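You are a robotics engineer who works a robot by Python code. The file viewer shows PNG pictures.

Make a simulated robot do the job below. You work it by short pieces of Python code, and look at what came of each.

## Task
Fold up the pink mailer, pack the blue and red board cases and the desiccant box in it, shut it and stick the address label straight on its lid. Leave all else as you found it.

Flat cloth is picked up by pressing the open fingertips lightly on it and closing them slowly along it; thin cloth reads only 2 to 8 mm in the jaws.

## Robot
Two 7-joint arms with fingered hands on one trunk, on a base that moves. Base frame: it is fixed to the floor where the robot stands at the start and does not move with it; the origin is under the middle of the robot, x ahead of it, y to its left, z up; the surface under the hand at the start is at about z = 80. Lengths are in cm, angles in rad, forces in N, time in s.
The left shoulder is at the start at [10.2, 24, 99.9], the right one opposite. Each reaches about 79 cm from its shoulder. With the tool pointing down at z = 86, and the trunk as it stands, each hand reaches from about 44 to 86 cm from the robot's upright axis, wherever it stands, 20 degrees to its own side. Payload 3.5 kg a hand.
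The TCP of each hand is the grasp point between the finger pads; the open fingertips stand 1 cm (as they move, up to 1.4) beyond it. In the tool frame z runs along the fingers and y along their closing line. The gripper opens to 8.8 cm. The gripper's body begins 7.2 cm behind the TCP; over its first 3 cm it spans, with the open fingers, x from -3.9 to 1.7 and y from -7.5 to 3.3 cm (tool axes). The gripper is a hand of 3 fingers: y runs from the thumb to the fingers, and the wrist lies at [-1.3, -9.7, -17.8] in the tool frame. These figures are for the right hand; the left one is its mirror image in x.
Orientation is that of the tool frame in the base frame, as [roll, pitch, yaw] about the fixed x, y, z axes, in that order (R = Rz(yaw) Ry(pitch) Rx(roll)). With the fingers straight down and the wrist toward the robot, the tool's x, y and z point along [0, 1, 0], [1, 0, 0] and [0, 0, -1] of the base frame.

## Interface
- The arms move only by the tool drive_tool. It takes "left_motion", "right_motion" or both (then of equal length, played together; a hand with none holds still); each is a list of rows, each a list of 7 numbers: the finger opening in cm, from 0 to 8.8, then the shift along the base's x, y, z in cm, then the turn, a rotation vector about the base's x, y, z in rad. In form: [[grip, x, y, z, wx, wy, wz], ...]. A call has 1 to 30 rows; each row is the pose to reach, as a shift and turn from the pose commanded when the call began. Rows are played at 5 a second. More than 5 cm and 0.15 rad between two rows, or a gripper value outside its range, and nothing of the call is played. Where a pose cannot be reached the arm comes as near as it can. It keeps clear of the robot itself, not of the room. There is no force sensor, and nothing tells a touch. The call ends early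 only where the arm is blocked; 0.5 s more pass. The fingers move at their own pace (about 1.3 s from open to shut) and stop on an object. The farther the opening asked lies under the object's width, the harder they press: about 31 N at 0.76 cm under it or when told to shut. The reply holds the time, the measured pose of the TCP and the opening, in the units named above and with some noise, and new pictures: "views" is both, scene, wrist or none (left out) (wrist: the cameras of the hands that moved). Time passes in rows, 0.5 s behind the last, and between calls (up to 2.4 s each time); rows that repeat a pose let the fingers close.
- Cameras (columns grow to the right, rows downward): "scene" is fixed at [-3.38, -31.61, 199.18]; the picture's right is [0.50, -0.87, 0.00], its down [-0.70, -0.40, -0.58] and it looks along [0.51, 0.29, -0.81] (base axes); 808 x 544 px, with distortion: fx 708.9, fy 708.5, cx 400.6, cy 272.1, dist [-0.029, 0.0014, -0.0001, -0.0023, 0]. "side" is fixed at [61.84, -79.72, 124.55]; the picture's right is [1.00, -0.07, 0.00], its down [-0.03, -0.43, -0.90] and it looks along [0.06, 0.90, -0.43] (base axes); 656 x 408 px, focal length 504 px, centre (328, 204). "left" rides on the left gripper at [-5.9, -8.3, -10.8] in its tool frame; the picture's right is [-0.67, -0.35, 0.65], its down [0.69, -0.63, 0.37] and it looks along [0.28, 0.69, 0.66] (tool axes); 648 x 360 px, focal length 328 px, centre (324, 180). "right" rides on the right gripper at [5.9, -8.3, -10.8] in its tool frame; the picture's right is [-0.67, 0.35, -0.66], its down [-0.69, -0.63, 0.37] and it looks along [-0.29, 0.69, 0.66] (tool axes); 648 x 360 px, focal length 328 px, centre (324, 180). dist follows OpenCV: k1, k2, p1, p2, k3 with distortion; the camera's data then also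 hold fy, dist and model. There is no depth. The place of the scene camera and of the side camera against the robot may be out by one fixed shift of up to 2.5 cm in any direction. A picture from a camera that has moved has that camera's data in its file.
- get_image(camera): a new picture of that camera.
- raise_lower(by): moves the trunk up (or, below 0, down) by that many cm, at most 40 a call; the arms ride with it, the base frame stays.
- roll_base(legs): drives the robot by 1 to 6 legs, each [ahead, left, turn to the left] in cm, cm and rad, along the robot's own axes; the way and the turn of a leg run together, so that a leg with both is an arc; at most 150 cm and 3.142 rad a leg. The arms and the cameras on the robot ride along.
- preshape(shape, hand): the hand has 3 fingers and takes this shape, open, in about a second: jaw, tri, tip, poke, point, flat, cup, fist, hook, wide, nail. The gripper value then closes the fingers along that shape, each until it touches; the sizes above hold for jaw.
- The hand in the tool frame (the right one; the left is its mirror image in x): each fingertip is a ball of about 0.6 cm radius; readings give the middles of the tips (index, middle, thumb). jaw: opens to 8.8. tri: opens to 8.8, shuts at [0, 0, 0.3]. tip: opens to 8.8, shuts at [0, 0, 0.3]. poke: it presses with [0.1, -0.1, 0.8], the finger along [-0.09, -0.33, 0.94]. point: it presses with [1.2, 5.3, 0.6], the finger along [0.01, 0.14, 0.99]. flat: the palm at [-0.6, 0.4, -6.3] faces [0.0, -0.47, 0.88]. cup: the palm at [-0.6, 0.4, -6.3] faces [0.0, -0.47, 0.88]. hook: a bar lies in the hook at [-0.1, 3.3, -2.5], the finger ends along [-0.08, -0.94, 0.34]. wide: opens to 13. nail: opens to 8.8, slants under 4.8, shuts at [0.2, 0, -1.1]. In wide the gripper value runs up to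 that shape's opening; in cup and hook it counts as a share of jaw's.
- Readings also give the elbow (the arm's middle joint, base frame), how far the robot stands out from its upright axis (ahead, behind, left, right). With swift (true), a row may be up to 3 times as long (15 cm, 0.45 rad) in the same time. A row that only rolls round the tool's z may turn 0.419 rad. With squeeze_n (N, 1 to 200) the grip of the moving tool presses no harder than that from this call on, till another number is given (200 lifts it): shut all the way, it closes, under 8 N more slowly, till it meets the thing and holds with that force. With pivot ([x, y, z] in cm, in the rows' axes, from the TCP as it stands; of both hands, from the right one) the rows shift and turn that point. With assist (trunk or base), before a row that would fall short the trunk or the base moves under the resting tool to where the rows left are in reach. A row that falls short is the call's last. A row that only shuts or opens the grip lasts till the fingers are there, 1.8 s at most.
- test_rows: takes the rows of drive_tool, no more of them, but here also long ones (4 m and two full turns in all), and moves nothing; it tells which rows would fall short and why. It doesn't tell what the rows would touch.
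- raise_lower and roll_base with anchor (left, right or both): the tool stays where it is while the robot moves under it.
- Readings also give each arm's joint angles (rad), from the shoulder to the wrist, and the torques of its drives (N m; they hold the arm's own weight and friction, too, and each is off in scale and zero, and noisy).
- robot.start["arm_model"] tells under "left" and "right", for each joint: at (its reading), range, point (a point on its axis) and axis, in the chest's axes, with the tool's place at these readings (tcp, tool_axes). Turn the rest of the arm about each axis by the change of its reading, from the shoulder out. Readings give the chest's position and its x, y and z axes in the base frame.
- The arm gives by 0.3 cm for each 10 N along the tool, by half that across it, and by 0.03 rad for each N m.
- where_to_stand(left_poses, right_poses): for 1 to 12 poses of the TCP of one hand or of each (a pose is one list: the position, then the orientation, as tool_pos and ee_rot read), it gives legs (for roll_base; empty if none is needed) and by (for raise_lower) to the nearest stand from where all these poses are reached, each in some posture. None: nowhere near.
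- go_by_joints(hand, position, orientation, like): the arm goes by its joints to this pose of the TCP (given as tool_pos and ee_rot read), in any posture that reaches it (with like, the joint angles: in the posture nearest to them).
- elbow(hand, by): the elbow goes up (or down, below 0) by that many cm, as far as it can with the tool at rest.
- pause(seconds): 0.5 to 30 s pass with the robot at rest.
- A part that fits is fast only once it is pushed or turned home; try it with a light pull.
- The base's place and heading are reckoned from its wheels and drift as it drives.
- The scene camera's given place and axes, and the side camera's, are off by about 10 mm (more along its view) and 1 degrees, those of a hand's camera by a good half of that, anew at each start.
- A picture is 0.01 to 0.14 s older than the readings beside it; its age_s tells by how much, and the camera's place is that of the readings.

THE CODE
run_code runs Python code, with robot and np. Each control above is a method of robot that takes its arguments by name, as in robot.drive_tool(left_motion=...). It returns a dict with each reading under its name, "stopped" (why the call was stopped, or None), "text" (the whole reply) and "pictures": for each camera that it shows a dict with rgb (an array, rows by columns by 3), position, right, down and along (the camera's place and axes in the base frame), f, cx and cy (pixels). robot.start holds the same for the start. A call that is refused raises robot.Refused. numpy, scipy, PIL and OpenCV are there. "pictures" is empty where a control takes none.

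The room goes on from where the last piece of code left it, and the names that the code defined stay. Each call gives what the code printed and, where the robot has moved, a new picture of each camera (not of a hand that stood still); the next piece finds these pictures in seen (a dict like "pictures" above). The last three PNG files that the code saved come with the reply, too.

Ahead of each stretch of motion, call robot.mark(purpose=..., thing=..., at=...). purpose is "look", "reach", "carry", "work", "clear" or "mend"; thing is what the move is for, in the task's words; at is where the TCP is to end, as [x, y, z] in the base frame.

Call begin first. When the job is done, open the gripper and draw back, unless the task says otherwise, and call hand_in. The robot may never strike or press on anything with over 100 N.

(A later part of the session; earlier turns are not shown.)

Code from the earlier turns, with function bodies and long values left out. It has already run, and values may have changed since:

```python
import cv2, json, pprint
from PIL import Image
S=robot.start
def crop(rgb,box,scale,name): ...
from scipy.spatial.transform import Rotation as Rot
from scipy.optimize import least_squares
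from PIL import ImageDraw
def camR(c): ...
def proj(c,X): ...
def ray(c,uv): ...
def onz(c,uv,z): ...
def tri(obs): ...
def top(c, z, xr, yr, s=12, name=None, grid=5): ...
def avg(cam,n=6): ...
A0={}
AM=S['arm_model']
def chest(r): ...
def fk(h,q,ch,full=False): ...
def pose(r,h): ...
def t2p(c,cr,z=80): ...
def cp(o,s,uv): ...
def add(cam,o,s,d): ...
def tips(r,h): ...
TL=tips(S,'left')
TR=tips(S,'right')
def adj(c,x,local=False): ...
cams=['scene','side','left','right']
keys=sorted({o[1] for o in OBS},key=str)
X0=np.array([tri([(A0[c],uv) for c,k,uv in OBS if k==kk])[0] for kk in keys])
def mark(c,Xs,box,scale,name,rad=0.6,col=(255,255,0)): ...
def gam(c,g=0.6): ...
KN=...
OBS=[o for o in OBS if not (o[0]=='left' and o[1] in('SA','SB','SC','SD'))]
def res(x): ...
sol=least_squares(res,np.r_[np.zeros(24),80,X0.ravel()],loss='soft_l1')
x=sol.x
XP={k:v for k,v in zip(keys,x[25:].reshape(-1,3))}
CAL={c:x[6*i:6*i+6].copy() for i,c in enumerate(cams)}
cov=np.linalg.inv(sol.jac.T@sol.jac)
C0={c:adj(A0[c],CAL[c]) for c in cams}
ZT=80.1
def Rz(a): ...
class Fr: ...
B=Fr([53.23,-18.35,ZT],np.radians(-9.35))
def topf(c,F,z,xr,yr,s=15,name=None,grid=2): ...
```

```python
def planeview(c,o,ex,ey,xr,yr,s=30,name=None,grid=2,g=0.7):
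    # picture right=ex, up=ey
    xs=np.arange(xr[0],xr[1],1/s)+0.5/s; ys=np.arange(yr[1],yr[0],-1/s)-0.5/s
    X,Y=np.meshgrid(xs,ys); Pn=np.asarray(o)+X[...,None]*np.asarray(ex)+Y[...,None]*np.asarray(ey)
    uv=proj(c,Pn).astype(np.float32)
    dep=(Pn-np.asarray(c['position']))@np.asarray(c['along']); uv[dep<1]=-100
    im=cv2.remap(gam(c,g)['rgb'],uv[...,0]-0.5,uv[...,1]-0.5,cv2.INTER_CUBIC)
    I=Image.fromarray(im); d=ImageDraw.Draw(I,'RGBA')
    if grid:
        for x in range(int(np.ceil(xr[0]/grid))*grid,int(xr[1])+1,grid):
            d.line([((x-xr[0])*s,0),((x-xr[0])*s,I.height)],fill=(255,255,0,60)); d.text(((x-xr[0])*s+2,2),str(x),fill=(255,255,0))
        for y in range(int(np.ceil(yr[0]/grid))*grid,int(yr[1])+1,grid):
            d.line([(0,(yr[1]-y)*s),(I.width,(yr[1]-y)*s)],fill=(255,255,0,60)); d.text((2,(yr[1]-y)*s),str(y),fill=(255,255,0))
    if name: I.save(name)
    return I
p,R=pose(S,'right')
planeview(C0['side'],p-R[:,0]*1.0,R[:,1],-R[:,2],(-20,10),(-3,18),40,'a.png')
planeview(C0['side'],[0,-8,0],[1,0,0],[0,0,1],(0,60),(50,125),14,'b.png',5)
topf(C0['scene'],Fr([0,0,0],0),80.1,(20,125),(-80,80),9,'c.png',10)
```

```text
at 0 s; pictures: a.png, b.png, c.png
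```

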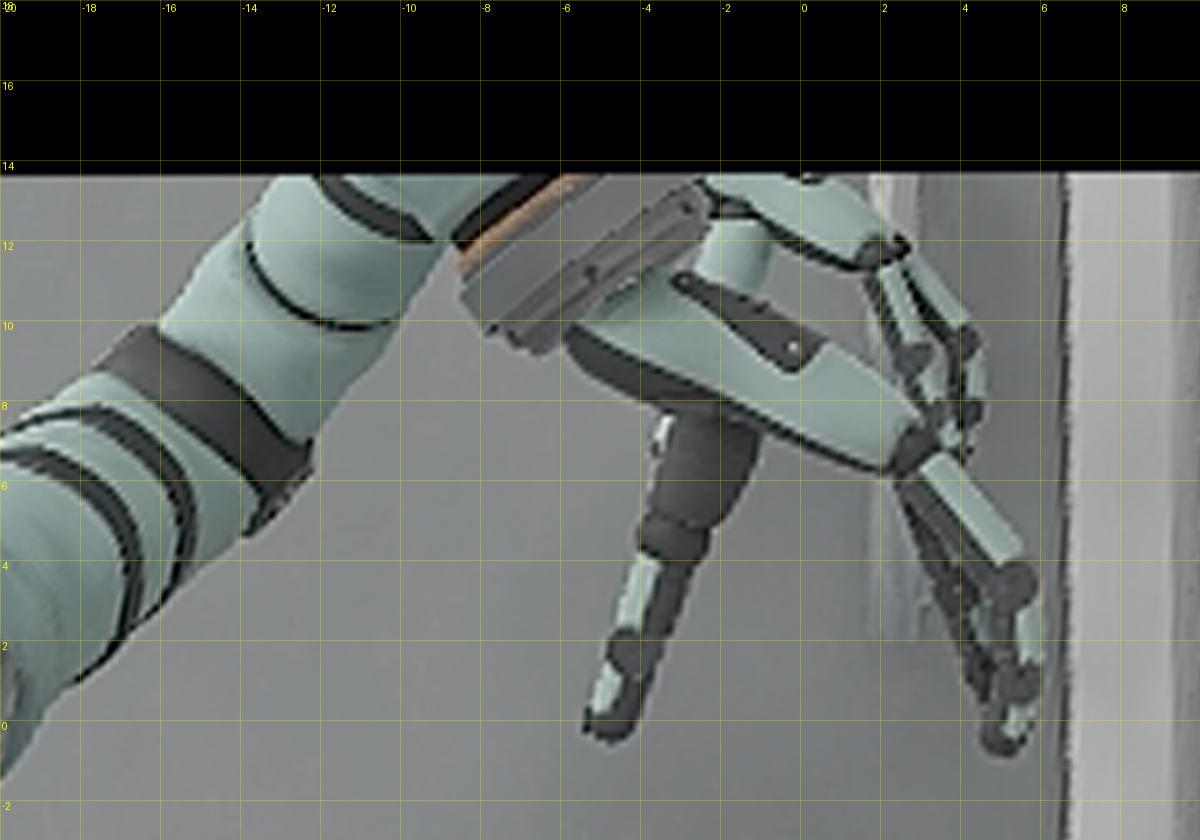

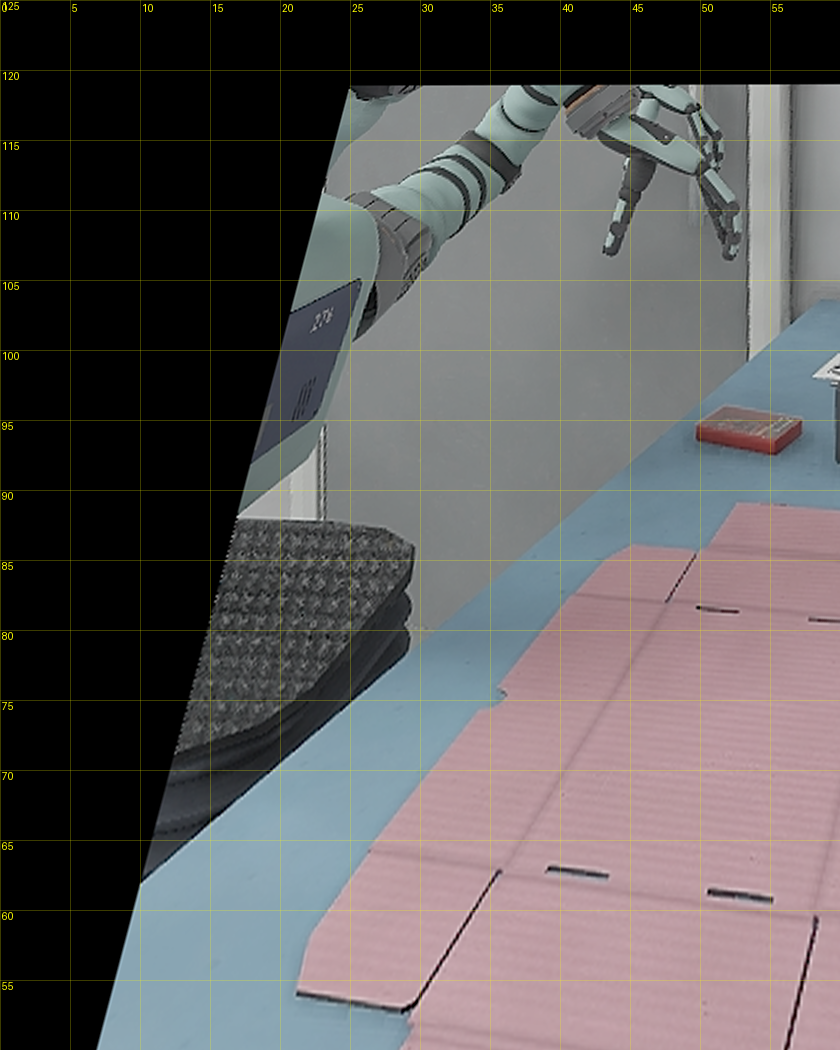

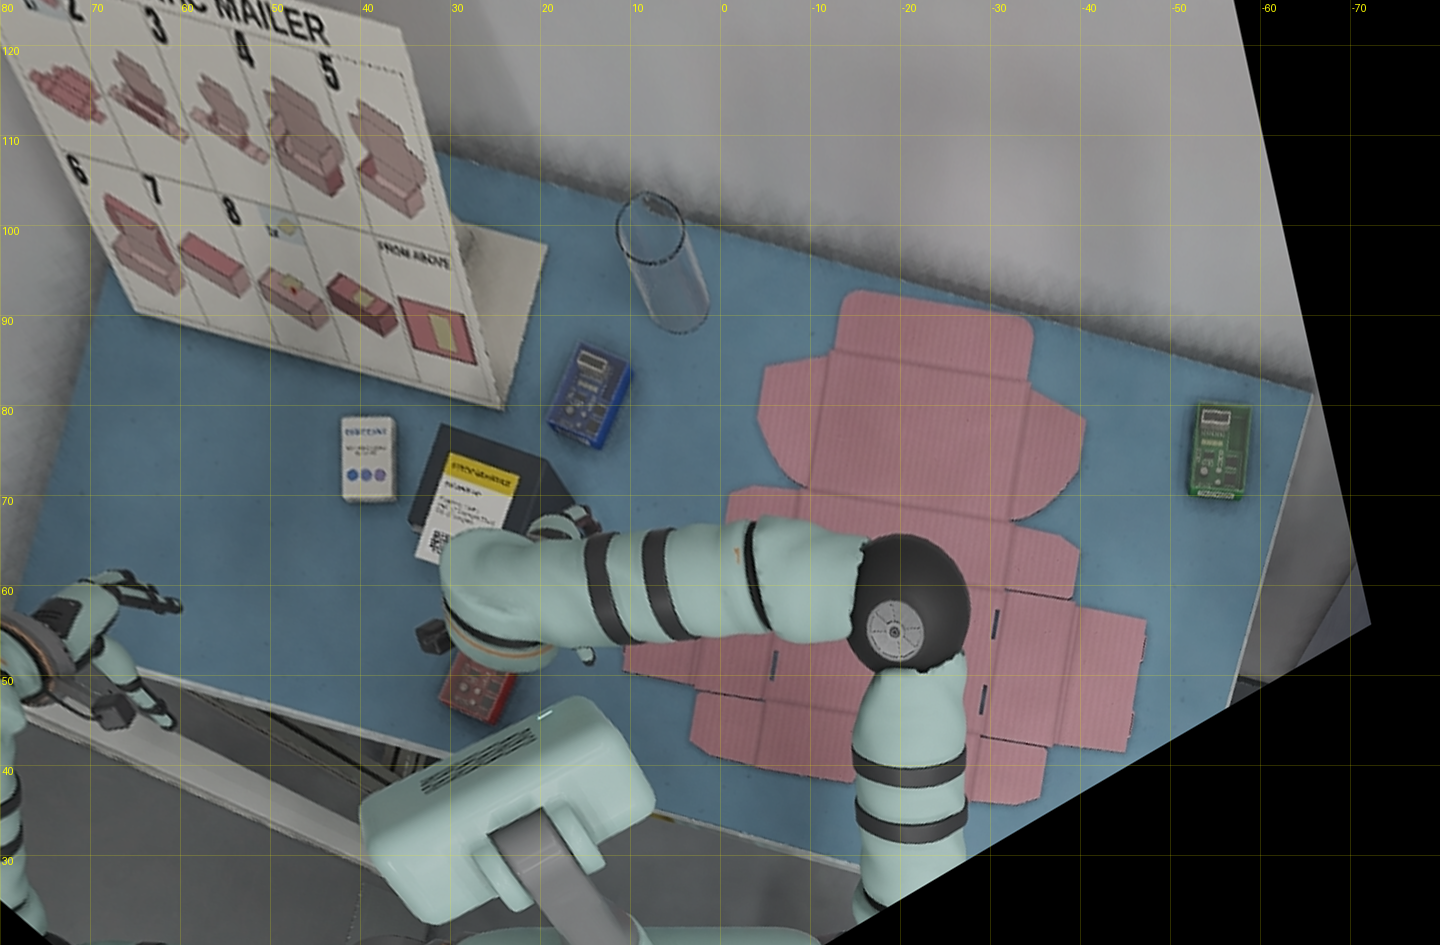

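```python
def ori(yaw=0,pitch=0,roll=0,F=None):
    """yaw: heading of tool y (thumb->fingers) in frame F, deg; pitch>0: fingers' z leans toward tool y (wrist lower, behind); roll>0: z leans to the left of the heading"""
    R0=np.array([[0,1,0],[1,0,0],[0,0,-1.]]).T
    R=Rz(np.radians(yaw))@Rot.from_euler('x',roll,degrees=True).as_matrix()@Rot.from_euler('y',-pitch,degrees=True).as_matrix()@R0
    return (F.R if F else B.R)@R
def ik(h,p,R,q0,ch,w=0.02,it=80):
    rg=np.array(AM[h]['range']); q=np.array(q0,float)
    for _ in range(it):
        P_,R_,pts,axs=fk(h,q,ch,True)
        e=np.r_[(p-P_)/20,Rot.from_matrix(R@R_.T).as_rotvec()]
        J=np.r_[np.cross(axs,P_-pts).T/20,axs.T]
        Jp=J.T@np.linalg.inv(J@J.T+1e-3*np.eye(6))
        m=(q-rg.mean(1))/((rg[:,1]-rg[:,0])/2)
        dq=Jp@e+(np.eye(7)-Jp@J)@(-w*m**3*5)*(_<it-10)
        n=np.abs(dq).max(); dq*=min(1,0.3/max(n,1e-9))
        q=np.clip(q+dq,rg[:,0],rg[:,1])
    P_,R_,pts,axs=fk(h,q,ch,True)
    return q,np.linalg.norm(p-P_)+20*np.linalg.norm(Rot.from_matrix(R@R_.T).as_rotvec()),pts[3],np.min(np.minimum(q-rg[:,0],rg[:,1]-q))
def chest_at(xy,yaw,dz=0,pit=19.08,dx=0):
    Rb=Rz(np.radians(yaw)); return np.array([xy[0],xy[1],0])+Rb@np.array([7.1+dx,0.08,100.8+dz]),Rb@Rot.from_euler('y',pit,degrees=True).as_matrix()
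tests=[('right',(-14,-6,1),(0,20,0)),('right',(-3,-6,7),(0,0,0)),('right',(0,-27,1),(90,20,0)),('right',(12,-18,1),(90,20,0)),('right',(0,-8,16),(90,0,0)),('right',(0,-8,3),(90,0,0)),('right',(0,8,3),(0,0,0)),('right',(20,-12,10),(90,45,0)),('right',(8,0,30),(0,45,0)),
('left',(3,5,0.5),(-90,0,0)),('left',(0,27,1),(-90,20,0)),('left',(12,18,1),(-90,20,0)),('left',(0,-8,3),(-90,0,0)),('left',B.l([74,38.7,81]),(-80,0,0)),('left',B.l([80.5,14.2,81]),(-105,0,0))]
for dz,pit,dx in[(0,19,0),(12,12,-2)]:
    ch=chest_at((0,-5),-14,dz,pit,dx); print('dz',dz)
    for h,p_,o in tests:
        q0=np.array([0.5,1.0,0.5,1.6,0.5,-1.0,0.]) 
        best=[]
        for q0 in [S[h+'_joint angles']]:
            q,e,el,m=ik(h,B.w(p_),ori(*o),q0,ch)
            print(h,np.array(p_),o,'q',q,'err %.2f'%e,'elb',el,'m %.2f'%m)
```

```text
dz 0
right [-14  -6   1] (0, 20, 0) q [ 2.83  0.2  -2.43  2.51 -2.86  1.46 -0.38] err 6.14 elb [ 27.52 -22.25 123.02] m 0.00
right [-3 -6  7] (0, 0, 0) q [ 2.25  1.   -1.73  2.13 -2.37  1.41 -1.87] err 0.00 elb [ 28.37 -48.2  114.28] m 0.38
right [  0 -27   1] (90, 20, 0) q [ 1.48  0.82 -0.96  0.33 -1.55  2.12 -3.  ] err 62.86 elb [ 29.89 -49.71  94.61] m 0.00
right [ 12 -18   1] (90, 20, 0) q [ 1.63  0.67 -1.01  0.33 -1.24  1.91 -2.99] err 57.73 elb [ 33.44 -45.13  97.03] m 0.01
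right [ 0 -8 16] (90, 0, 0) q [ 1.86  0.93 -1.04  1.35 -1.56  1.67 -3.  ] err 32.73 elb [ 30.57 -49.37 105.86] m 0.00
right [ 0 -8  3] (90, 0, 0) q [ 1.64  0.91 -1.11  1.46 -1.56  1.4  -3.  ] err 32.02 elb [ 29.86 -50.72  99.55] m 0.00
right [0 8 3] (0, 0, 0) q [ 2.34  0.47 -1.85  1.7  -2.22  1.27 -1.69] err 0.00 elb [ 34.61 -33.56 114.05] m 0.63
right [ 20 -12  10] (90, 45, 0) q [ 1.67  0.64 -0.54  0.33 -1.06  2.01 -2.91] err 67.53 elb [ 33.93 -44.58  98.89] m 0.10
right [ 8  0 30] (0, 45, 0) q [ 2.59  0.84 -1.79  1.87 -2.84  1.46 -1.74] err 0.00 elb [ 26.96 -41.55 122.13] m 0.03
left [3.  5.  0.5] (-90, 0, 0) q [-1.15  2.57  1.42  1.45  2.59 -0.89 -0.66] err 18.89 elb [ 41.56  27.38 108.49] m 0.00
left [ 0 27  1] (-90, 20, 0) q [ 0.74  1.05 -0.09  1.6   2.53 -1.75 -0.56] err 0.00 elb [36.31 34.95 86.86] m 0.34
left [12 18  1] (-90, 20, 0) q [-1.15  2.57  1.69  0.98  2.86 -1.3  -1.16] err 28.93 elb [ 41.44  27.19 109.23] m 0.00
left [ 0 -8  3] (-90, 0, 0) q [-1.07  2.57  1.47  1.54  2.34 -0.79 -0.26] err 32.96 elb [ 41.25  26.98 110.11] m 0.00
left [11.23 59.67  0.9 ] (-80, 0, 0) q [ 1.24  1.09  0.77  0.37  1.32 -2.41 -1.1 ] err 13.48 elb [42.24 32.5  96.36] m 0.33
left [21.62 36.55  0.9 ] (-105, 0, 0) q [-1.13  2.57  2.    0.08  2.86 -2.24 -1.22] err 39.25 elb [ 41.08  27.1  110.47] m 0.00
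dz 12
right [-14  -6   1] (0, 20, 0) q [ 2.51 -0.4  -2.57  2.3  -2.86  1.39  0.11] err 4.09 elb [ 26.64 -10.16 121.39] m 0.00
right [-3 -6  7] (0, 0, 0) q [ 1.94  0.8  -1.91  2.01 -2.64  1.23 -1.6 ] err 0.00 elb [ 30.3  -45.59 120.7 ] m 0.23
right [  0 -27   1] (90, 20, 0) q [ 1.27  0.62 -1.02  0.06 -1.35  2.1  -3.  ] err 67.11 elb [ 28.72 -45.83 102.55] m 0.00
right [ 12 -18   1] (90, 20, 0) q [ 1.41  0.62 -0.98  0.33 -1.12  1.9  -2.93] err 69.99 elb [ 30.51 -45.04 106.29] m 0.07
right [ 0 -8 16] (90, 0, 0) q [ 1.55  0.82 -1.11  1.3  -1.56  1.46 -3.  ] err 34.34 elb [ 29.1  -48.7  112.27] m 0.00
right [ 0 -8  3] (90, 0, 0) q [ 1.37  0.7  -1.17  1.16 -1.56  1.27 -3.  ] err 37.08 elb [ 29.06 -47.06 105.62] m 0.00
right [0 8 3] (0, 0, 0) q [ 2.02  0.26 -2.01  1.52 -2.37  1.09 -1.49] err 0.00 elb [ 34.91 -30.27 118.84] m 0.50
right [ 20 -12  10] (90, 45, 0) q [ 1.51  0.58 -1.93  0.41 -2.24 -1.63 -1.46] err 13.96 elb [ 31.26 -43.62 106.28] m 0.37
right [ 8  0 30] (0, 45, 0) q [ 2.63  0.46 -2.36  1.88 -2.86  1.25 -0.97] err 1.65 elb [ 26.2  -30.47 136.35] m 0.00
left [3.  5.  0.5] (-90, 0, 0) q [-1.15  2.57  1.12  1.41  2.86 -0.56 -1.17] err 34.10 elb [ 38.62  28.53 122.77] m 0.00
left [ 0 27  1] (-90, 20, 0) q [ 0.61  0.77 -0.12  1.32  2.32 -1.8  -0.82] err 0.00 elb [33.63 30.57 93.25] m 0.54
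left [12 18  1] (-90, 20, 0) q [ 1.21  0.4   0.21  0.4   1.77 -1.91 -1.1 ] err 0.00 elb [ 43.73  14.3  100.69] m 0.36
left [ 0 -8  3] (-90, 0, 0) q [-1.15  2.57  1.22  1.54  2.4  -0.41 -0.59] err 43.42 elb [ 38.61  28.38 123.01] m 0.00
left [11.23 59.67  0.9 ] (-80, 0, 0) q [ 1.13  1.03  0.54  0.06  1.21 -1.95 -1.52] err 14.41 elb [ 40.8   32.11 108.36] m 0.03
left [21.62 36.55  0.9 ] (-105, 0, 0) q [ 1.39  0.65 -0.14  0.16  1.7  -2.02 -1.43] err 13.04 elb [ 45.88  18.13 108.08] m 0.12
at 0 s; pictures: none, as the robot has not moved
```

```python
def flipw(q):
    q=np.array(q,float); q[4]-=np.sign(q[4])*np.pi; q[5]=-q[5]; q[6]-=np.sign(q[6])*np.pi; return q
print(fk('right',flipw(S['right_joint angles']),chest(S)))
def ik_el(h,p,R,q0,ch,elz,it=60,lim=False):
    # IK with the elbow's height as the 7th condition
    rg=np.array(AM[h]['range']); q=np.array(q0,float)
    for _ in range(it):
        P_,R_,pts,axs=fk(h,q,ch,True)
        e=np.r_[(p-P_)/20,Rot.from_matrix(R@R_.T).as_rotvec()]
        J=np.r_[np.cross(axs,P_-pts).T/20,axs.T]
        je=np.r_[np.cross(axs[:3],pts[3]-pts[:3])[:,2]/20,0,0,0,0]
        Jp=J.T@np.linalg.inv(J@J.T+1e-3*np.eye(6)); N=np.eye(7)-Jp@J; n=N@je
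        dq=Jp@e+n*((elz-pts[3,2])/20)/(n@n+0.02)*0.5*(_<it-5)
        q=q+dq*min(1,0.3/max(np.abs(dq).max(),1e-9)); q[3]=max(q[3],0.04)
    P_,R_,pts,axs=fk(h,q,ch,True)
    return q,np.linalg.norm(p-P_)+20*np.linalg.norm(Rot.from_matrix(R@R_.T).as_rotvec()),pts[3]
def wrap(a): return (a+np.pi)%(2*np.pi)-np.pi
for dz,pit,dx in[(0,19,0),(15,10,-2)]:
    ch=chest_at((0,-5),-14,dz,pit,dx); print('dz',dz)
    for h,p_,o in tests:
        for elz in [97+dz*0.5,110+dz*0.5]:
            q0=np.array([0.9,0.9,-0.5,1.5,1.5,-1.0,0.]) if h=='right' else np.array([0.9,0.9,0.5,1.5,-1.5,1.0,0.])
            q,e,el=ik_el(h,B.w(p_),ori(*o),q0,ch,elz)
            print(h,np.array(p_).round(),o,'q',wrap(q),'err %.1f'%e,'elb',el.round())
```

```text
(array([ 55.55,   3.81, 123.9 ]), array([[ 0.11,  0.43,  0.9 ],
       [ 0.41,  0.8 , -0.44],
       [-0.9 ,  0.42, -0.09]]))
dz 0
right [-14  -6   1] (0, 20, 0) q [ 1.63  0.8  -1.49  2.64  1.46 -2.65  3.05] err 0.0 elb [ 32. -48.  97.]
right [-14  -6   1] (0, 20, 0) q [ 2.15  0.72 -1.94  2.63  1.33 -2.2  -3.08] err 0.0 elb [ 34. -43. 110.]
right [-3 -6  7] (0, 0, 0) q [ 1.56  0.83 -0.91  2.12  1.68 -2.19  2.12] err 0.0 elb [ 31. -50.  97.]
right [-3 -6  7] (0, 0, 0) q [ 2.05  1.   -1.5   2.13  1.6  -1.6   2.08] err 0.0 elb [ 29. -50. 110.]
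right [  0 -27   1] (90, 20, 0) q [ 1.26  1.26 -0.93  1.28  2.97 -1.62 -1.04] err 0.0 elb [ 19. -58.  97.]
right [  0 -27   1] (90, 20, 0) q [ 2.12  1.19 -2.44  1.27 -2.45 -1.47 -1.7 ] err 0.0 elb [ 24. -54. 110.]
right [ 12 -18   1] (90, 20, 0) q [ 1.63  0.67 -1.01  0.39  2.94 -1.9  -1.03] err 0.0 elb [ 34. -45.  97.]
right [ 12 -18   1] (90, 20, 0) q [ 1.91  0.56 -2.83  0.38 -1.6  -1.92 -1.33] err 0.0 elb [ 35. -43. 101.]
right [ 0 -8 16] (90, 0, 0) q [ 1.56  0.74 -0.47  1.5   2.43 -2.12  0.16] err 0.0 elb [ 32. -48.  97.]
right [ 0 -8 16] (90, 0, 0) q [ 2.02  1.07 -1.34  1.52  2.7  -1.43 -0.39] err 0.0 elb [ 28. -51. 110.]
right [ 0 -8  3] (90, 0, 0) q [ 1.51  0.94 -0.95  1.6   2.28 -1.46 -0.33] err 0.0 elb [ 28. -52.  97.]
right [ 0 -8  3] (90, 0, 0) q [ 2.08  1.03 -1.83  1.61  2.74 -0.94 -0.83] err 0.0 elb [ 28. -50. 110.]
right [0 8 3] (0, 0, 0) q [ 1.72  0.42 -1.13  1.7   1.48 -2.05  2.14] err 0.0 elb [ 36. -37.  97.]
right [0 8 3] (0, 0, 0) q [ 2.17  0.5  -1.66  1.71  1.59 -1.48  2.16] err 0.0 elb [ 36. -36. 110.]
right [ 20 -12  10] (90, 45, 0) q [ 1.72  0.51 -1.18  0.13 -2.79 -1.95 -1.04] err 8.4 elb [ 36. -40.  98.]
right [ 20 -12  10] (90, 45, 0) q [ 1.86  0.63 -2.22  0.38 -1.86 -1.82 -1.28] err 8.3 elb [ 35. -43. 100.]
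right [ 8  0 30] (0, 45, 0) q [ 1.67  0.42 -0.56  1.85  0.77 -2.08  1.56] err 0.0 elb [ 36. -39.  97.]
right [ 8  0 30] (0, 45, 0) q [ 2.06  0.78 -1.11  1.86  1.06 -1.86  1.98] err 0.0 elb [ 33. -44. 110.]
left [3. 5. 0.] (-90, 0, 0) q [ 1.54  0.89 -1.06  1.56 -1.72  1.26  2.21] err 0.0 elb [47. 21. 97.]
left [3. 5. 0.] (-90, 0, 0) q [ 2.1   0.92 -1.93  1.56 -0.82  0.73  2.  ] err 0.0 elb [ 47.  18. 110.]
left [ 0 27  1] (-90, 20, 0) q [ 0.96  1.42 -0.67  1.62 -1.07  1.32  1.41] err 0.0 elb [37. 38. 97.]
left [ 0 27  1] (-90, 20, 0) q [ 2.09  1.48 -2.25  1.63 -0.25  1.1   0.89] err 0.0 elb [ 40.  34. 110.]
left [12 18  1] (-90, 20, 0) q [ 1.48  1.01 -1.09  1.03 -1.08  1.4   1.34] err 0.0 elb [46. 25. 97.]
left [12 18  1] (-90, 20, 0) q [ 2.19  0.69 -2.95  1.02  0.56  1.56  0.49] err 0.0 elb [ 47.  13. 110.]
left [ 0 -8  3] (-90, 0, 0) q [ 1.67  0.56 -1.05  1.43 -1.91  1.31  2.44] err 0.0 elb [48. 11. 97.]
left [ 0 -8  3] (-90, 0, 0) q [ 2.15  0.63 -1.8   1.44 -1.    0.73  2.37] err 0.0 elb [ 47.   9. 110.]
left [11. 60.  1.] (-80, 0, 0) q [ 1.55  1.29 -1.08  0.34 -1.67  2.1   0.59] err 9.6 elb [ 43.  31. 102.]
left [11. 60.  1.] (-80, 0, 0) q [ 1.79  1.25 -2.41  0.46 -0.39  1.82  0.45] err 9.8 elb [ 44.  30. 104.]
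left [22. 37.  1.] (-105, 0, 0) q [ 1.72  0.82 -0.93  0.18 -2.02  2.11  0.46] err 9.3 elb [ 48.  18. 102.]
left [22. 37.  1.] (-105, 0, 0) q [ 1.84  0.91 -1.52  0.34 -1.29  1.92  0.57] err 13.3 elb [ 48.  20. 104.]
dz 15
right [-14  -6   1] (0, 20, 0) q [ 1.25  0.67 -1.83  2.27  0.64 -2.12  2.75] err 0.0 elb [ 27. -47. 104.]
right [-14  -6   1] (0, 20, 0) q [ 1.86  0.28 -2.38  2.24  0.96 -2.   -2.82] err 0.0 elb [ 35. -33. 117.]
right [-3 -6  7] (0, 0, 0) q [ 1.16  0.72 -1.13  1.97  1.1  -1.77  1.9 ] err 0.0 elb [ 26. -49. 104.]
right [-3 -6  7] (0, 0, 0) q [ 1.66  0.79 -1.73  1.97  1.12 -1.37  2.16] err 0.0 elb [ 30. -47. 117.]
right [  0 -27   1] (90, 20, 0) q [ 1.04  0.88 -1.01  0.78  2.9  -1.67 -1.36] err 0.0 elb [ 22. -53. 104.]
right [  0 -27   1] (90, 20, 0) q [ 1.59  0.69 -2.8   0.77 -1.76 -1.72 -1.93] err 0.0 elb [ 30. -48. 113.]
right [ 12 -18   1] (90, 20, 0) q [ 1.32  0.39 -0.91  0.09  2.79 -1.84 -1.36] err 6.3 elb [ 32. -40. 106.]
right [ 12 -18   1] (90, 20, 0) q [ 1.38  0.41 -2.44  0.08 -2.02 -1.77 -1.47] err 6.0 elb [ 31. -41. 104.]
right [ 0 -8 16] (90, 0, 0) q [ 1.14  0.63 -0.57  1.47  2.11 -1.83 -0.22] err 0.0 elb [ 27. -47. 105.]
right [ 0 -8 16] (90, 0, 0) q [ 1.58  0.92 -1.37  1.49  2.46 -1.18 -0.62] err 0.0 elb [ 27. -51. 117.]
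right [ 0 -8  3] (90, 0, 0) q [ 1.15  0.71 -1.03  1.34  2.09 -1.28 -0.66] err 0.0 elb [ 26. -49. 104.]
right [ 0 -8  3] (90, 0, 0) q [ 1.7   0.74 -1.98  1.34  2.9  -0.73 -1.27] err 0.0 elb [ 31. -46. 117.]
right [0 8 3] (0, 0, 0) q [ 1.34  0.27 -1.32  1.47  1.03 -1.65  1.96] err 0.0 elb [ 32. -36. 104.]
right [0 8 3] (0, 0, 0) q [ 1.84  0.25 -1.92  1.47  1.27 -1.17  2.22] err 0.0 elb [ 35. -32. 117.]
right [ 20 -12  10] (90, 45, 0) q [ 1.38  0.31 -0.66  0.04  3.01 -2.03 -1.2 ] err 14.3 elb [ 33. -37. 108.]
right [ 20 -12  10] (90, 45, 0) q [ 1.4   0.4  -1.7   0.1  -2.4  -1.82 -1.39] err 13.5 elb [ 32. -39. 106.]
right [ 8  0 30] (0, 45, 0) q [ 1.25  0.44 -0.82  1.88  0.42 -1.77  1.66] err 0.0 elb [ 30. -42. 104.]
right [ 8  0 30] (0, 45, 0) q [ 1.66  0.68 -1.32  1.9   0.69 -1.77  2.17] err 0.0 elb [ 32. -45. 117.]
left [3. 5. 0.] (-90, 0, 0) q [ 1.2   0.63 -1.14  1.23 -1.72  1.08  1.97] err 0.0 elb [ 44.  19. 104.]
left [3. 5. 0.] (-90, 0, 0) q [ 1.76  0.58 -2.18  1.23 -0.21  0.57  1.43] err 0.0 elb [ 46.  12. 117.]
left [ 0 27  1] (-90, 20, 0) q [ 0.8   1.08 -0.88  1.26 -1.13  1.29  1.11] err 0.0 elb [ 37.  34. 104.]
left [ 0 27  1] (-90, 20, 0) q [ 1.64  1.01 -2.47  1.25  0.26  1.21  0.34] err 0.0 elb [ 44.  26. 117.]
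left [12 18  1] (-90, 20, 0) q [ 1.27  0.56 -1.21  0.34 -1.02  1.55  0.84] err 1.1 elb [ 44.  16. 105.]
left [12 18  1] (-90, 20, 0) q [ 1.47  0.46 -2.79  0.34  0.52  1.63  0.56] err 1.2 elb [ 45.  13. 107.]
left [ 0 -8  3] (-90, 0, 0) q [ 1.3   0.34 -1.13  1.14 -1.92  1.08  2.23] err 0.0 elb [ 43.   9. 104.]
left [ 0 -8  3] (-90, 0, 0) q [ 1.82  0.32 -2.08  1.14 -0.44  0.5   1.88] err 0.0 elb [ 45.   4. 117.]
left [11. 60.  1.] (-80, 0, 0) q [ 1.16  0.98 -0.47  0.11 -2.25  2.06  0.37] err 12.4 elb [ 43.  28. 110.]
left [11. 60.  1.] (-80, 0, 0) q [ 1.2   1.12 -1.11  0.34 -1.37  1.72  0.62] err 14.2 elb [ 42.  31. 112.]
left [22. 37.  1.] (-105, 0, 0) q [ 1.38  0.63 -0.73  0.1  -2.2   2.01  0.36] err 14.2 elb [ 46.  17. 111.]
left [22. 37.  1.] (-105, 0, 0) q [ 1.43  0.78 -1.31  0.34 -1.33  1.67  0.58] err 16.0 elb [ 46.  20. 112.]
at 0 s; pictures: none, as the robot has not moved
```

```python
LOG=[]
CMD={}
def sync(r,hs=('left','right')):
    for h in hs: CMD[h]=pose(r,h)
def upd(r):
    global LAST
    LAST=r; LOG.append({k:v for k,v in r.items() if k!='pictures'})
    return r
robot.mark(purpose='reach',thing='pink mailer',at=[46,-12,104])
r=upd(robot.roll_base(legs=[[0.8,-9.5,-0.163]]))
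print(r['text']); sync(r)
```

```text
time_s: 1.5
left_tool_pos: [45.33, 23.38, 106.54]
left_ee_rot: [-3.14, -0.001, 1.399]
left_opening: 8.77
left_shape: jaw
left_fingertips: [[-0.46, 4.95, 0.18], [0.95, 4.99, 0.31], [0.01, -4.93, 0.09]]
left_joint angles: [-0.218, 1.66, 1.414, 2.049, 2.496, -2.14, 1.293]
left_joint torques: [2.13, 7.66, 4.45, -2.19, -0.17, 0.04, 0.03]
left_elbow: [20.67, 41.6, 105.13]
right_tool_pos: [45.78, -12.69, 104.58]
right_ee_rot: [-3.139, -0.001, 1.403]
right_opening: 8.76
right_shape: jaw
right_fingertips: [[0.51, 4.92, 0.17], [-0.85, 5.06, 0.32], [0.0, -4.91, 0.16]]
right_joint angles: [2.646, 0.742, -1.501, 1.847, -2.007, 1.792, -2.039]
right_joint torques: [10.14, 3.54, 4.91, -4.2, -0.34, -0.14, -0.1]
right_elbow: [29.38, -40.31, 124.17]
trunk travel left (down, up): [-10.0, 35.5]
robot x, y, heading: [-0.35, -9.7, -0.166]
stands out: [52.0, 24.7, 60.4, 31.0]
chest position: [7.17, -10.77, 100.92]
chest axes: [[0.9318, -0.1572, -0.3271], [0.1665, 0.986, 0.0006], [0.3225, -0.0551, 0.945]]
at 2 s; pictures: scene, right, left, side
```

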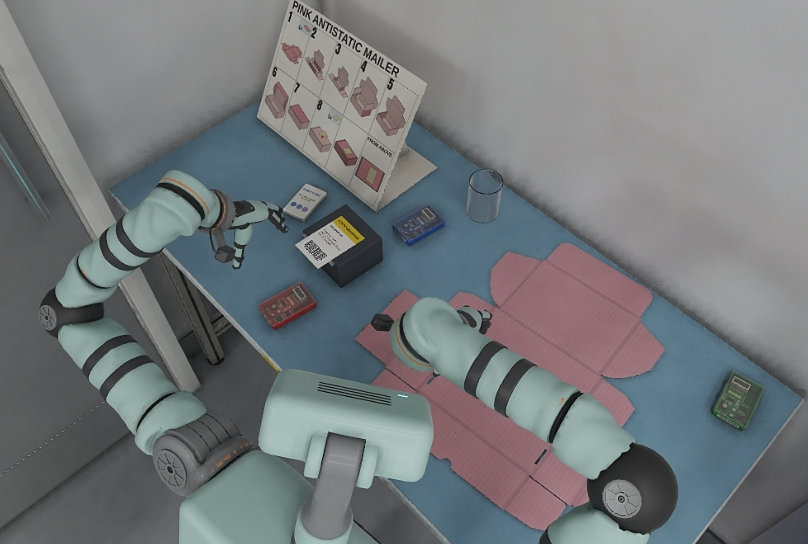

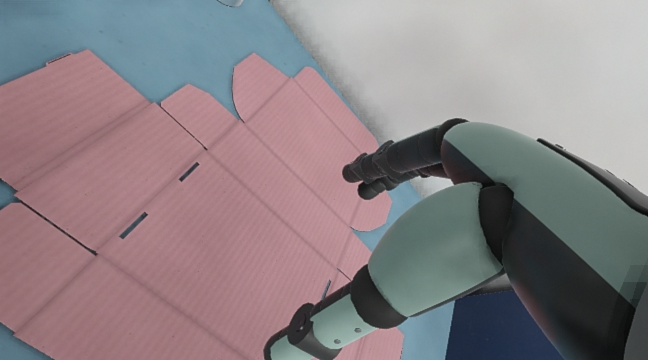

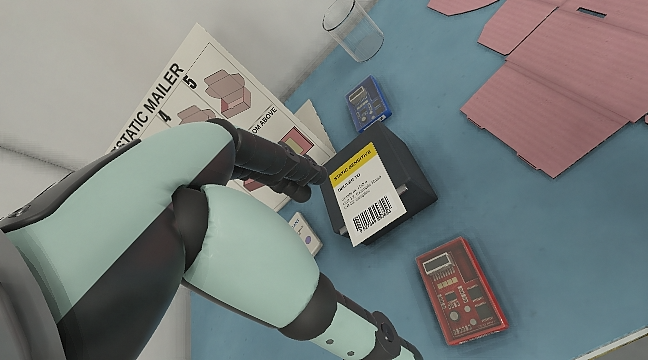

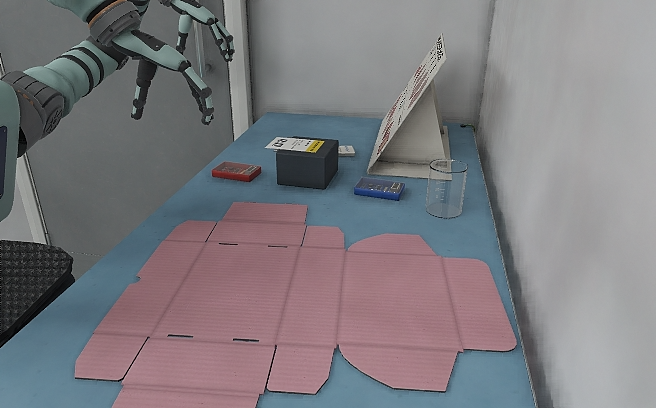

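```python
T=0.18
def Hm(axis,pt,deg):
    R=Rot.from_rotvec(np.array(axis,float)*np.radians(deg)).as_matrix(); M=np.eye(4); M[:3,:3]=R; M[:3,3]=np.array(pt)-R@np.array(pt); return M
ANG0=dict(F=0,K=0,FL=0,FR=0,KL=0,KR=0,L=0,R=0,L1=0,L2=0,R1=0,R2=0,lid=0,WL=0,WR=0,flap=0)
def boxT(a):
    a={**ANG0,**a}; z=T/2; M={'base':np.eye(4)}
    M['F']=Hm((0,1,0),(-8.05,0,z),a['F']); M['K']=Hm((0,-1,0),(8.05,0,z),a['K'])
    M['lid']=M['K']@Hm((0,-1,0),(15.7,0,z),a['lid']); M['flap']=M['lid']@Hm((0,-1,0),(31.4,0,z),a['flap'])
    for n,s in(('L',1),('R',-1)):
        M['F'+n]=M['F']@Hm((s,0,0),(0,12.05*s,z),a['F'+n]); M['K'+n]=M['K']@Hm((s,0,0),(0,12.05*s,z),a['K'+n])
        M[n]=Hm((s,0,0),(0,12.3*s,z),a[n]); M[n+'1']=M[n]@Hm((s,0,0),(0,20.15*s,z),a[n+'1']); M[n+'2']=M[n+'1']@Hm((s,0,0),(0,20.75*s,z),a[n+'2'])
        M['W'+n]=M['lid']@Hm((s,0,0),(0,11.3*s,z),a['W'+n])
    return M
POLY={'base':[(-8.05,-12.3),(8.05,-12.3),(8.05,12.3),(-8.05,12.3)],
'F':[(-8.05,-12.05),(-8.05,12.05),(-15.7,12.05),(-15.7,1.05),(-15,0.8),(-14.65,0),(-15,-0.8),(-15.7,-1.05),(-15.7,-12.05)],
'K':[(8.05,-12.05),(8.05,12.05),(15.7,12.05),(15.7,-12.05)],
'lid':[(15.7,-11.3),(15.7,11.3),(31.4,11.3),(31.4,-11.3)],
'flap':[(31.4,-10.85),(31.4,10.85),(36.4,10.85),(37.9,10.2),(38.55,8.7),(38.55,-8.7),(37.9,-10.2),(36.4,-10.85)]}
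for n,s in(('L',1),('R',-1)):
    ear=[(8.33,12.05),(8.33,19.3),(8.7,19.7),(13.9,19.7),(15.2,17.2),(15.5,12.05)]
    POLY['K'+n]=[(u,v*s) for u,v in ear]; POLY['F'+n]=[(-u,v*s) for u,v in ear]
    POLY[n]=[(u,v*s) for u,v in[(-8.15,12.3),(8.15,12.3),(8.15,20.15),(-8.15,20.15)]]
    POLY[n+'1']=[(u,v*s) for u,v in[(-7.8,20.15),(7.8,20.15),(7.8,20.75),(-7.8,20.75)]]
    POLY[n+'2']=[(u,v*s) for u,v in[(-7.75,20.75),(7.75,20.75),(7.45,28.2),(5.8,28.2),(5.5,28.55),(3,28.55),(2.7,28.2),(-2.7,28.2),(-3,28.55),(-5.5,28.55),(-5.8,28.2),(-7.45,28.2)]]
    POLY['W'+n]=[(u,v*s) for u,v in[(16,11.3),(16.2,12.5),(17,14.1),(19,15.9),(22.7,18.05),(28.35,18.05),(30.7,11.3)]]
SLOTS=[[(u0,v*s),(u1,v*s),(u1,(v+0.45)*s),(u0,(v+0.45)*s)] for s in(1,-1) for u0,u1 in((2.6,5.9),(-5.9,-2.6)) for v in(11.5,)]
def bp(a,panel,u,v,w=T/2):
    return (boxT(a)[panel]@np.array([u,v,w,1]))[:3]
def boxpolys(a,F=None,w=T):
    F=F or B; M=boxT(a); out={}
    for k,pl in POLY.items(): out[k]=F.w((np.array([[u,v,w,1] for u,v in pl])@M[k].T)[:,:3])
    for i,pl in enumerate(SLOTS): out['s%d'%i]=F.w(np.array([[u,v,w] for u,v in pl]))
    return out
def cal(c,name):
    d=adj(c,CAL[name])
    if name in('scene','side'):
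        d['position']=DR[0]@d['position']+DR[1]
        for k in('right','down','along'): d[k]=DR[0]@d[k]
    return d
DR=(np.eye(3),np.zeros(3))
def grab(n=1,names=('scene','side','left','right')):
    return {k:cal(robot.get_image(camera=k)['pictures'][k],k) for k in names}
def overlay(c,a,name=None,box=None,scale=2,F=None,g=0.8,pts=(),only=None,col=(0,255,0,150)):
    H_,W_=c['rgb'].shape[:2]; x0,y0,x1,y1=box or(0,0,W_,H_)
    im=Image.fromarray(gam(c,g)['rgb'][y0:y1,x0:x1]).resize((int((x1-x0)*scale),int((y1-y0)*scale)),Image.LANCZOS); d=ImageDraw.Draw(im,'RGBA')
    if a is not None:
      for k,pl in boxpolys(a,F).items():
        if only and k not in only: continue
        for i in range(len(pl)):
            seg=np.linspace(pl[i],pl[(i+1)%len(pl)],12); ok=(seg-c['position'])@c['along']>2
            uv=(proj(c,seg[ok])-[x0,y0])*scale
            if len(uv)>1: d.line([tuple(p) for p in uv],fill=col)
    for X in pts:
        dep=(X-c['position'])@c['along']
        if dep<2: continue
        uv=(proj(c,X)-[x0,y0])*scale; r=0.55*c['f']/dep*scale
        d.ellipse([uv[0]-r,uv[1]-r,uv[0]+r,uv[1]+r],outline=(255,255,0))
    if name: im.save(name)
    return im
G=grab(); tp=list(tips(LAST,'left'))+list(tips(LAST,'right'))
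overlay(G['right'],{},'a.png',(0,20,430,360),3.5,pts=tp)
overlay(G['left'],{},'b.png',(400,0,648,200),5,pts=tp)
overlay(G['side'],{},'c.png',(60,0,540,408),3,pts=tp)
ch=chest(LAST)
def jpath(h,q0,q1):
    for t in np.linspace(0,1,9):
        p,R,pts,_=fk(h,np.array(q0)*(1-t)+t*np.array(q1),ch,True); print(' ',p.round(),'wr',pts[5].round(),'el',pts[3].round())
qR,e,el=ik_el('right',B.w((-12,-3,13)),ori(25,15),[1.7,0.7,-1.5,2.3,1.5,-2.0,2.2],ch,103); print(qR,e,el); jpath('right',LAST['right_joint angles'],qR)
qL,e,el=ik_el('left',B.w((0,16,13)),ori(-80,0),[1.5,1.1,-1.0,1.5,2.3,-1.4,-0.3],ch,101); print(qL,e,el); jpath('left',LAST['left_joint angles'],qL)
```

```text
[ 1.75  0.9  -0.94  2.56  1.64 -2.1   2.21] 1.6973848001927503e-14 [ 34.14 -51.96 103.  ]
  [ 45. -13. 105.] wr [ 36. -12. 123.] el [ 29. -40. 124.]
  [ 39.  -5. 102.] wr [ 35. -13. 120.] el [ 31. -42. 122.]
  [ 32.   1. 105.] wr [ 35. -15. 118.] el [ 33. -43. 119.]
  [ 31.   4. 112.] wr [ 34. -16. 116.] el [ 34. -45. 117.]
  [ 35.   3. 115.] wr [ 33. -18. 114.] el [ 34. -46. 114.]
  [ 41.  -1. 113.] wr [ 32. -19. 112.] el [ 35. -48. 111.]
  [ 44.  -6. 107.] wr [ 31. -21. 111.] el [ 35. -49. 108.]
  [ 44. -13.  99.] wr [ 29. -23. 109.] el [ 35. -51. 106.]
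  [ 41. -19.  93.] wr [ 28. -24. 108.] el [ 34. -52. 103.]
[ 1.47  1.22 -0.7   1.77  2.4  -1.61 -0.01] 3.123319806737202e-14 [ 41.28  29.08 101.  ]
  [ 45.  23. 107.] wr [ 36.  26. 125.] el [ 21.  41. 105.]
  [ 46.  23. 104.] wr [ 38.  28. 122.] el [ 22.  41. 103.]
  [ 48.  22. 102.] wr [ 41.  29. 120.] el [ 24.  41. 101.]
  [ 50.  19. 100.] wr [ 45.  28. 117.] el [26. 40. 99.]
  [52. 16. 98.] wr [ 48.  26. 115.] el [29. 39. 98.]
  [54. 12. 96.] wr [ 52.  23. 113.] el [32. 37. 97.]
  [55.  7. 95.] wr [ 54.  18. 112.] el [36. 35. 97.]
  [56.  2. 94.] wr [ 56.  13. 111.] el [39. 32. 99.]
  [56. -3. 93.] wr [ 57.   7. 111.] el [ 41.  29. 101.]
at 2 s; pictures: a.png, b.png, c.png
```

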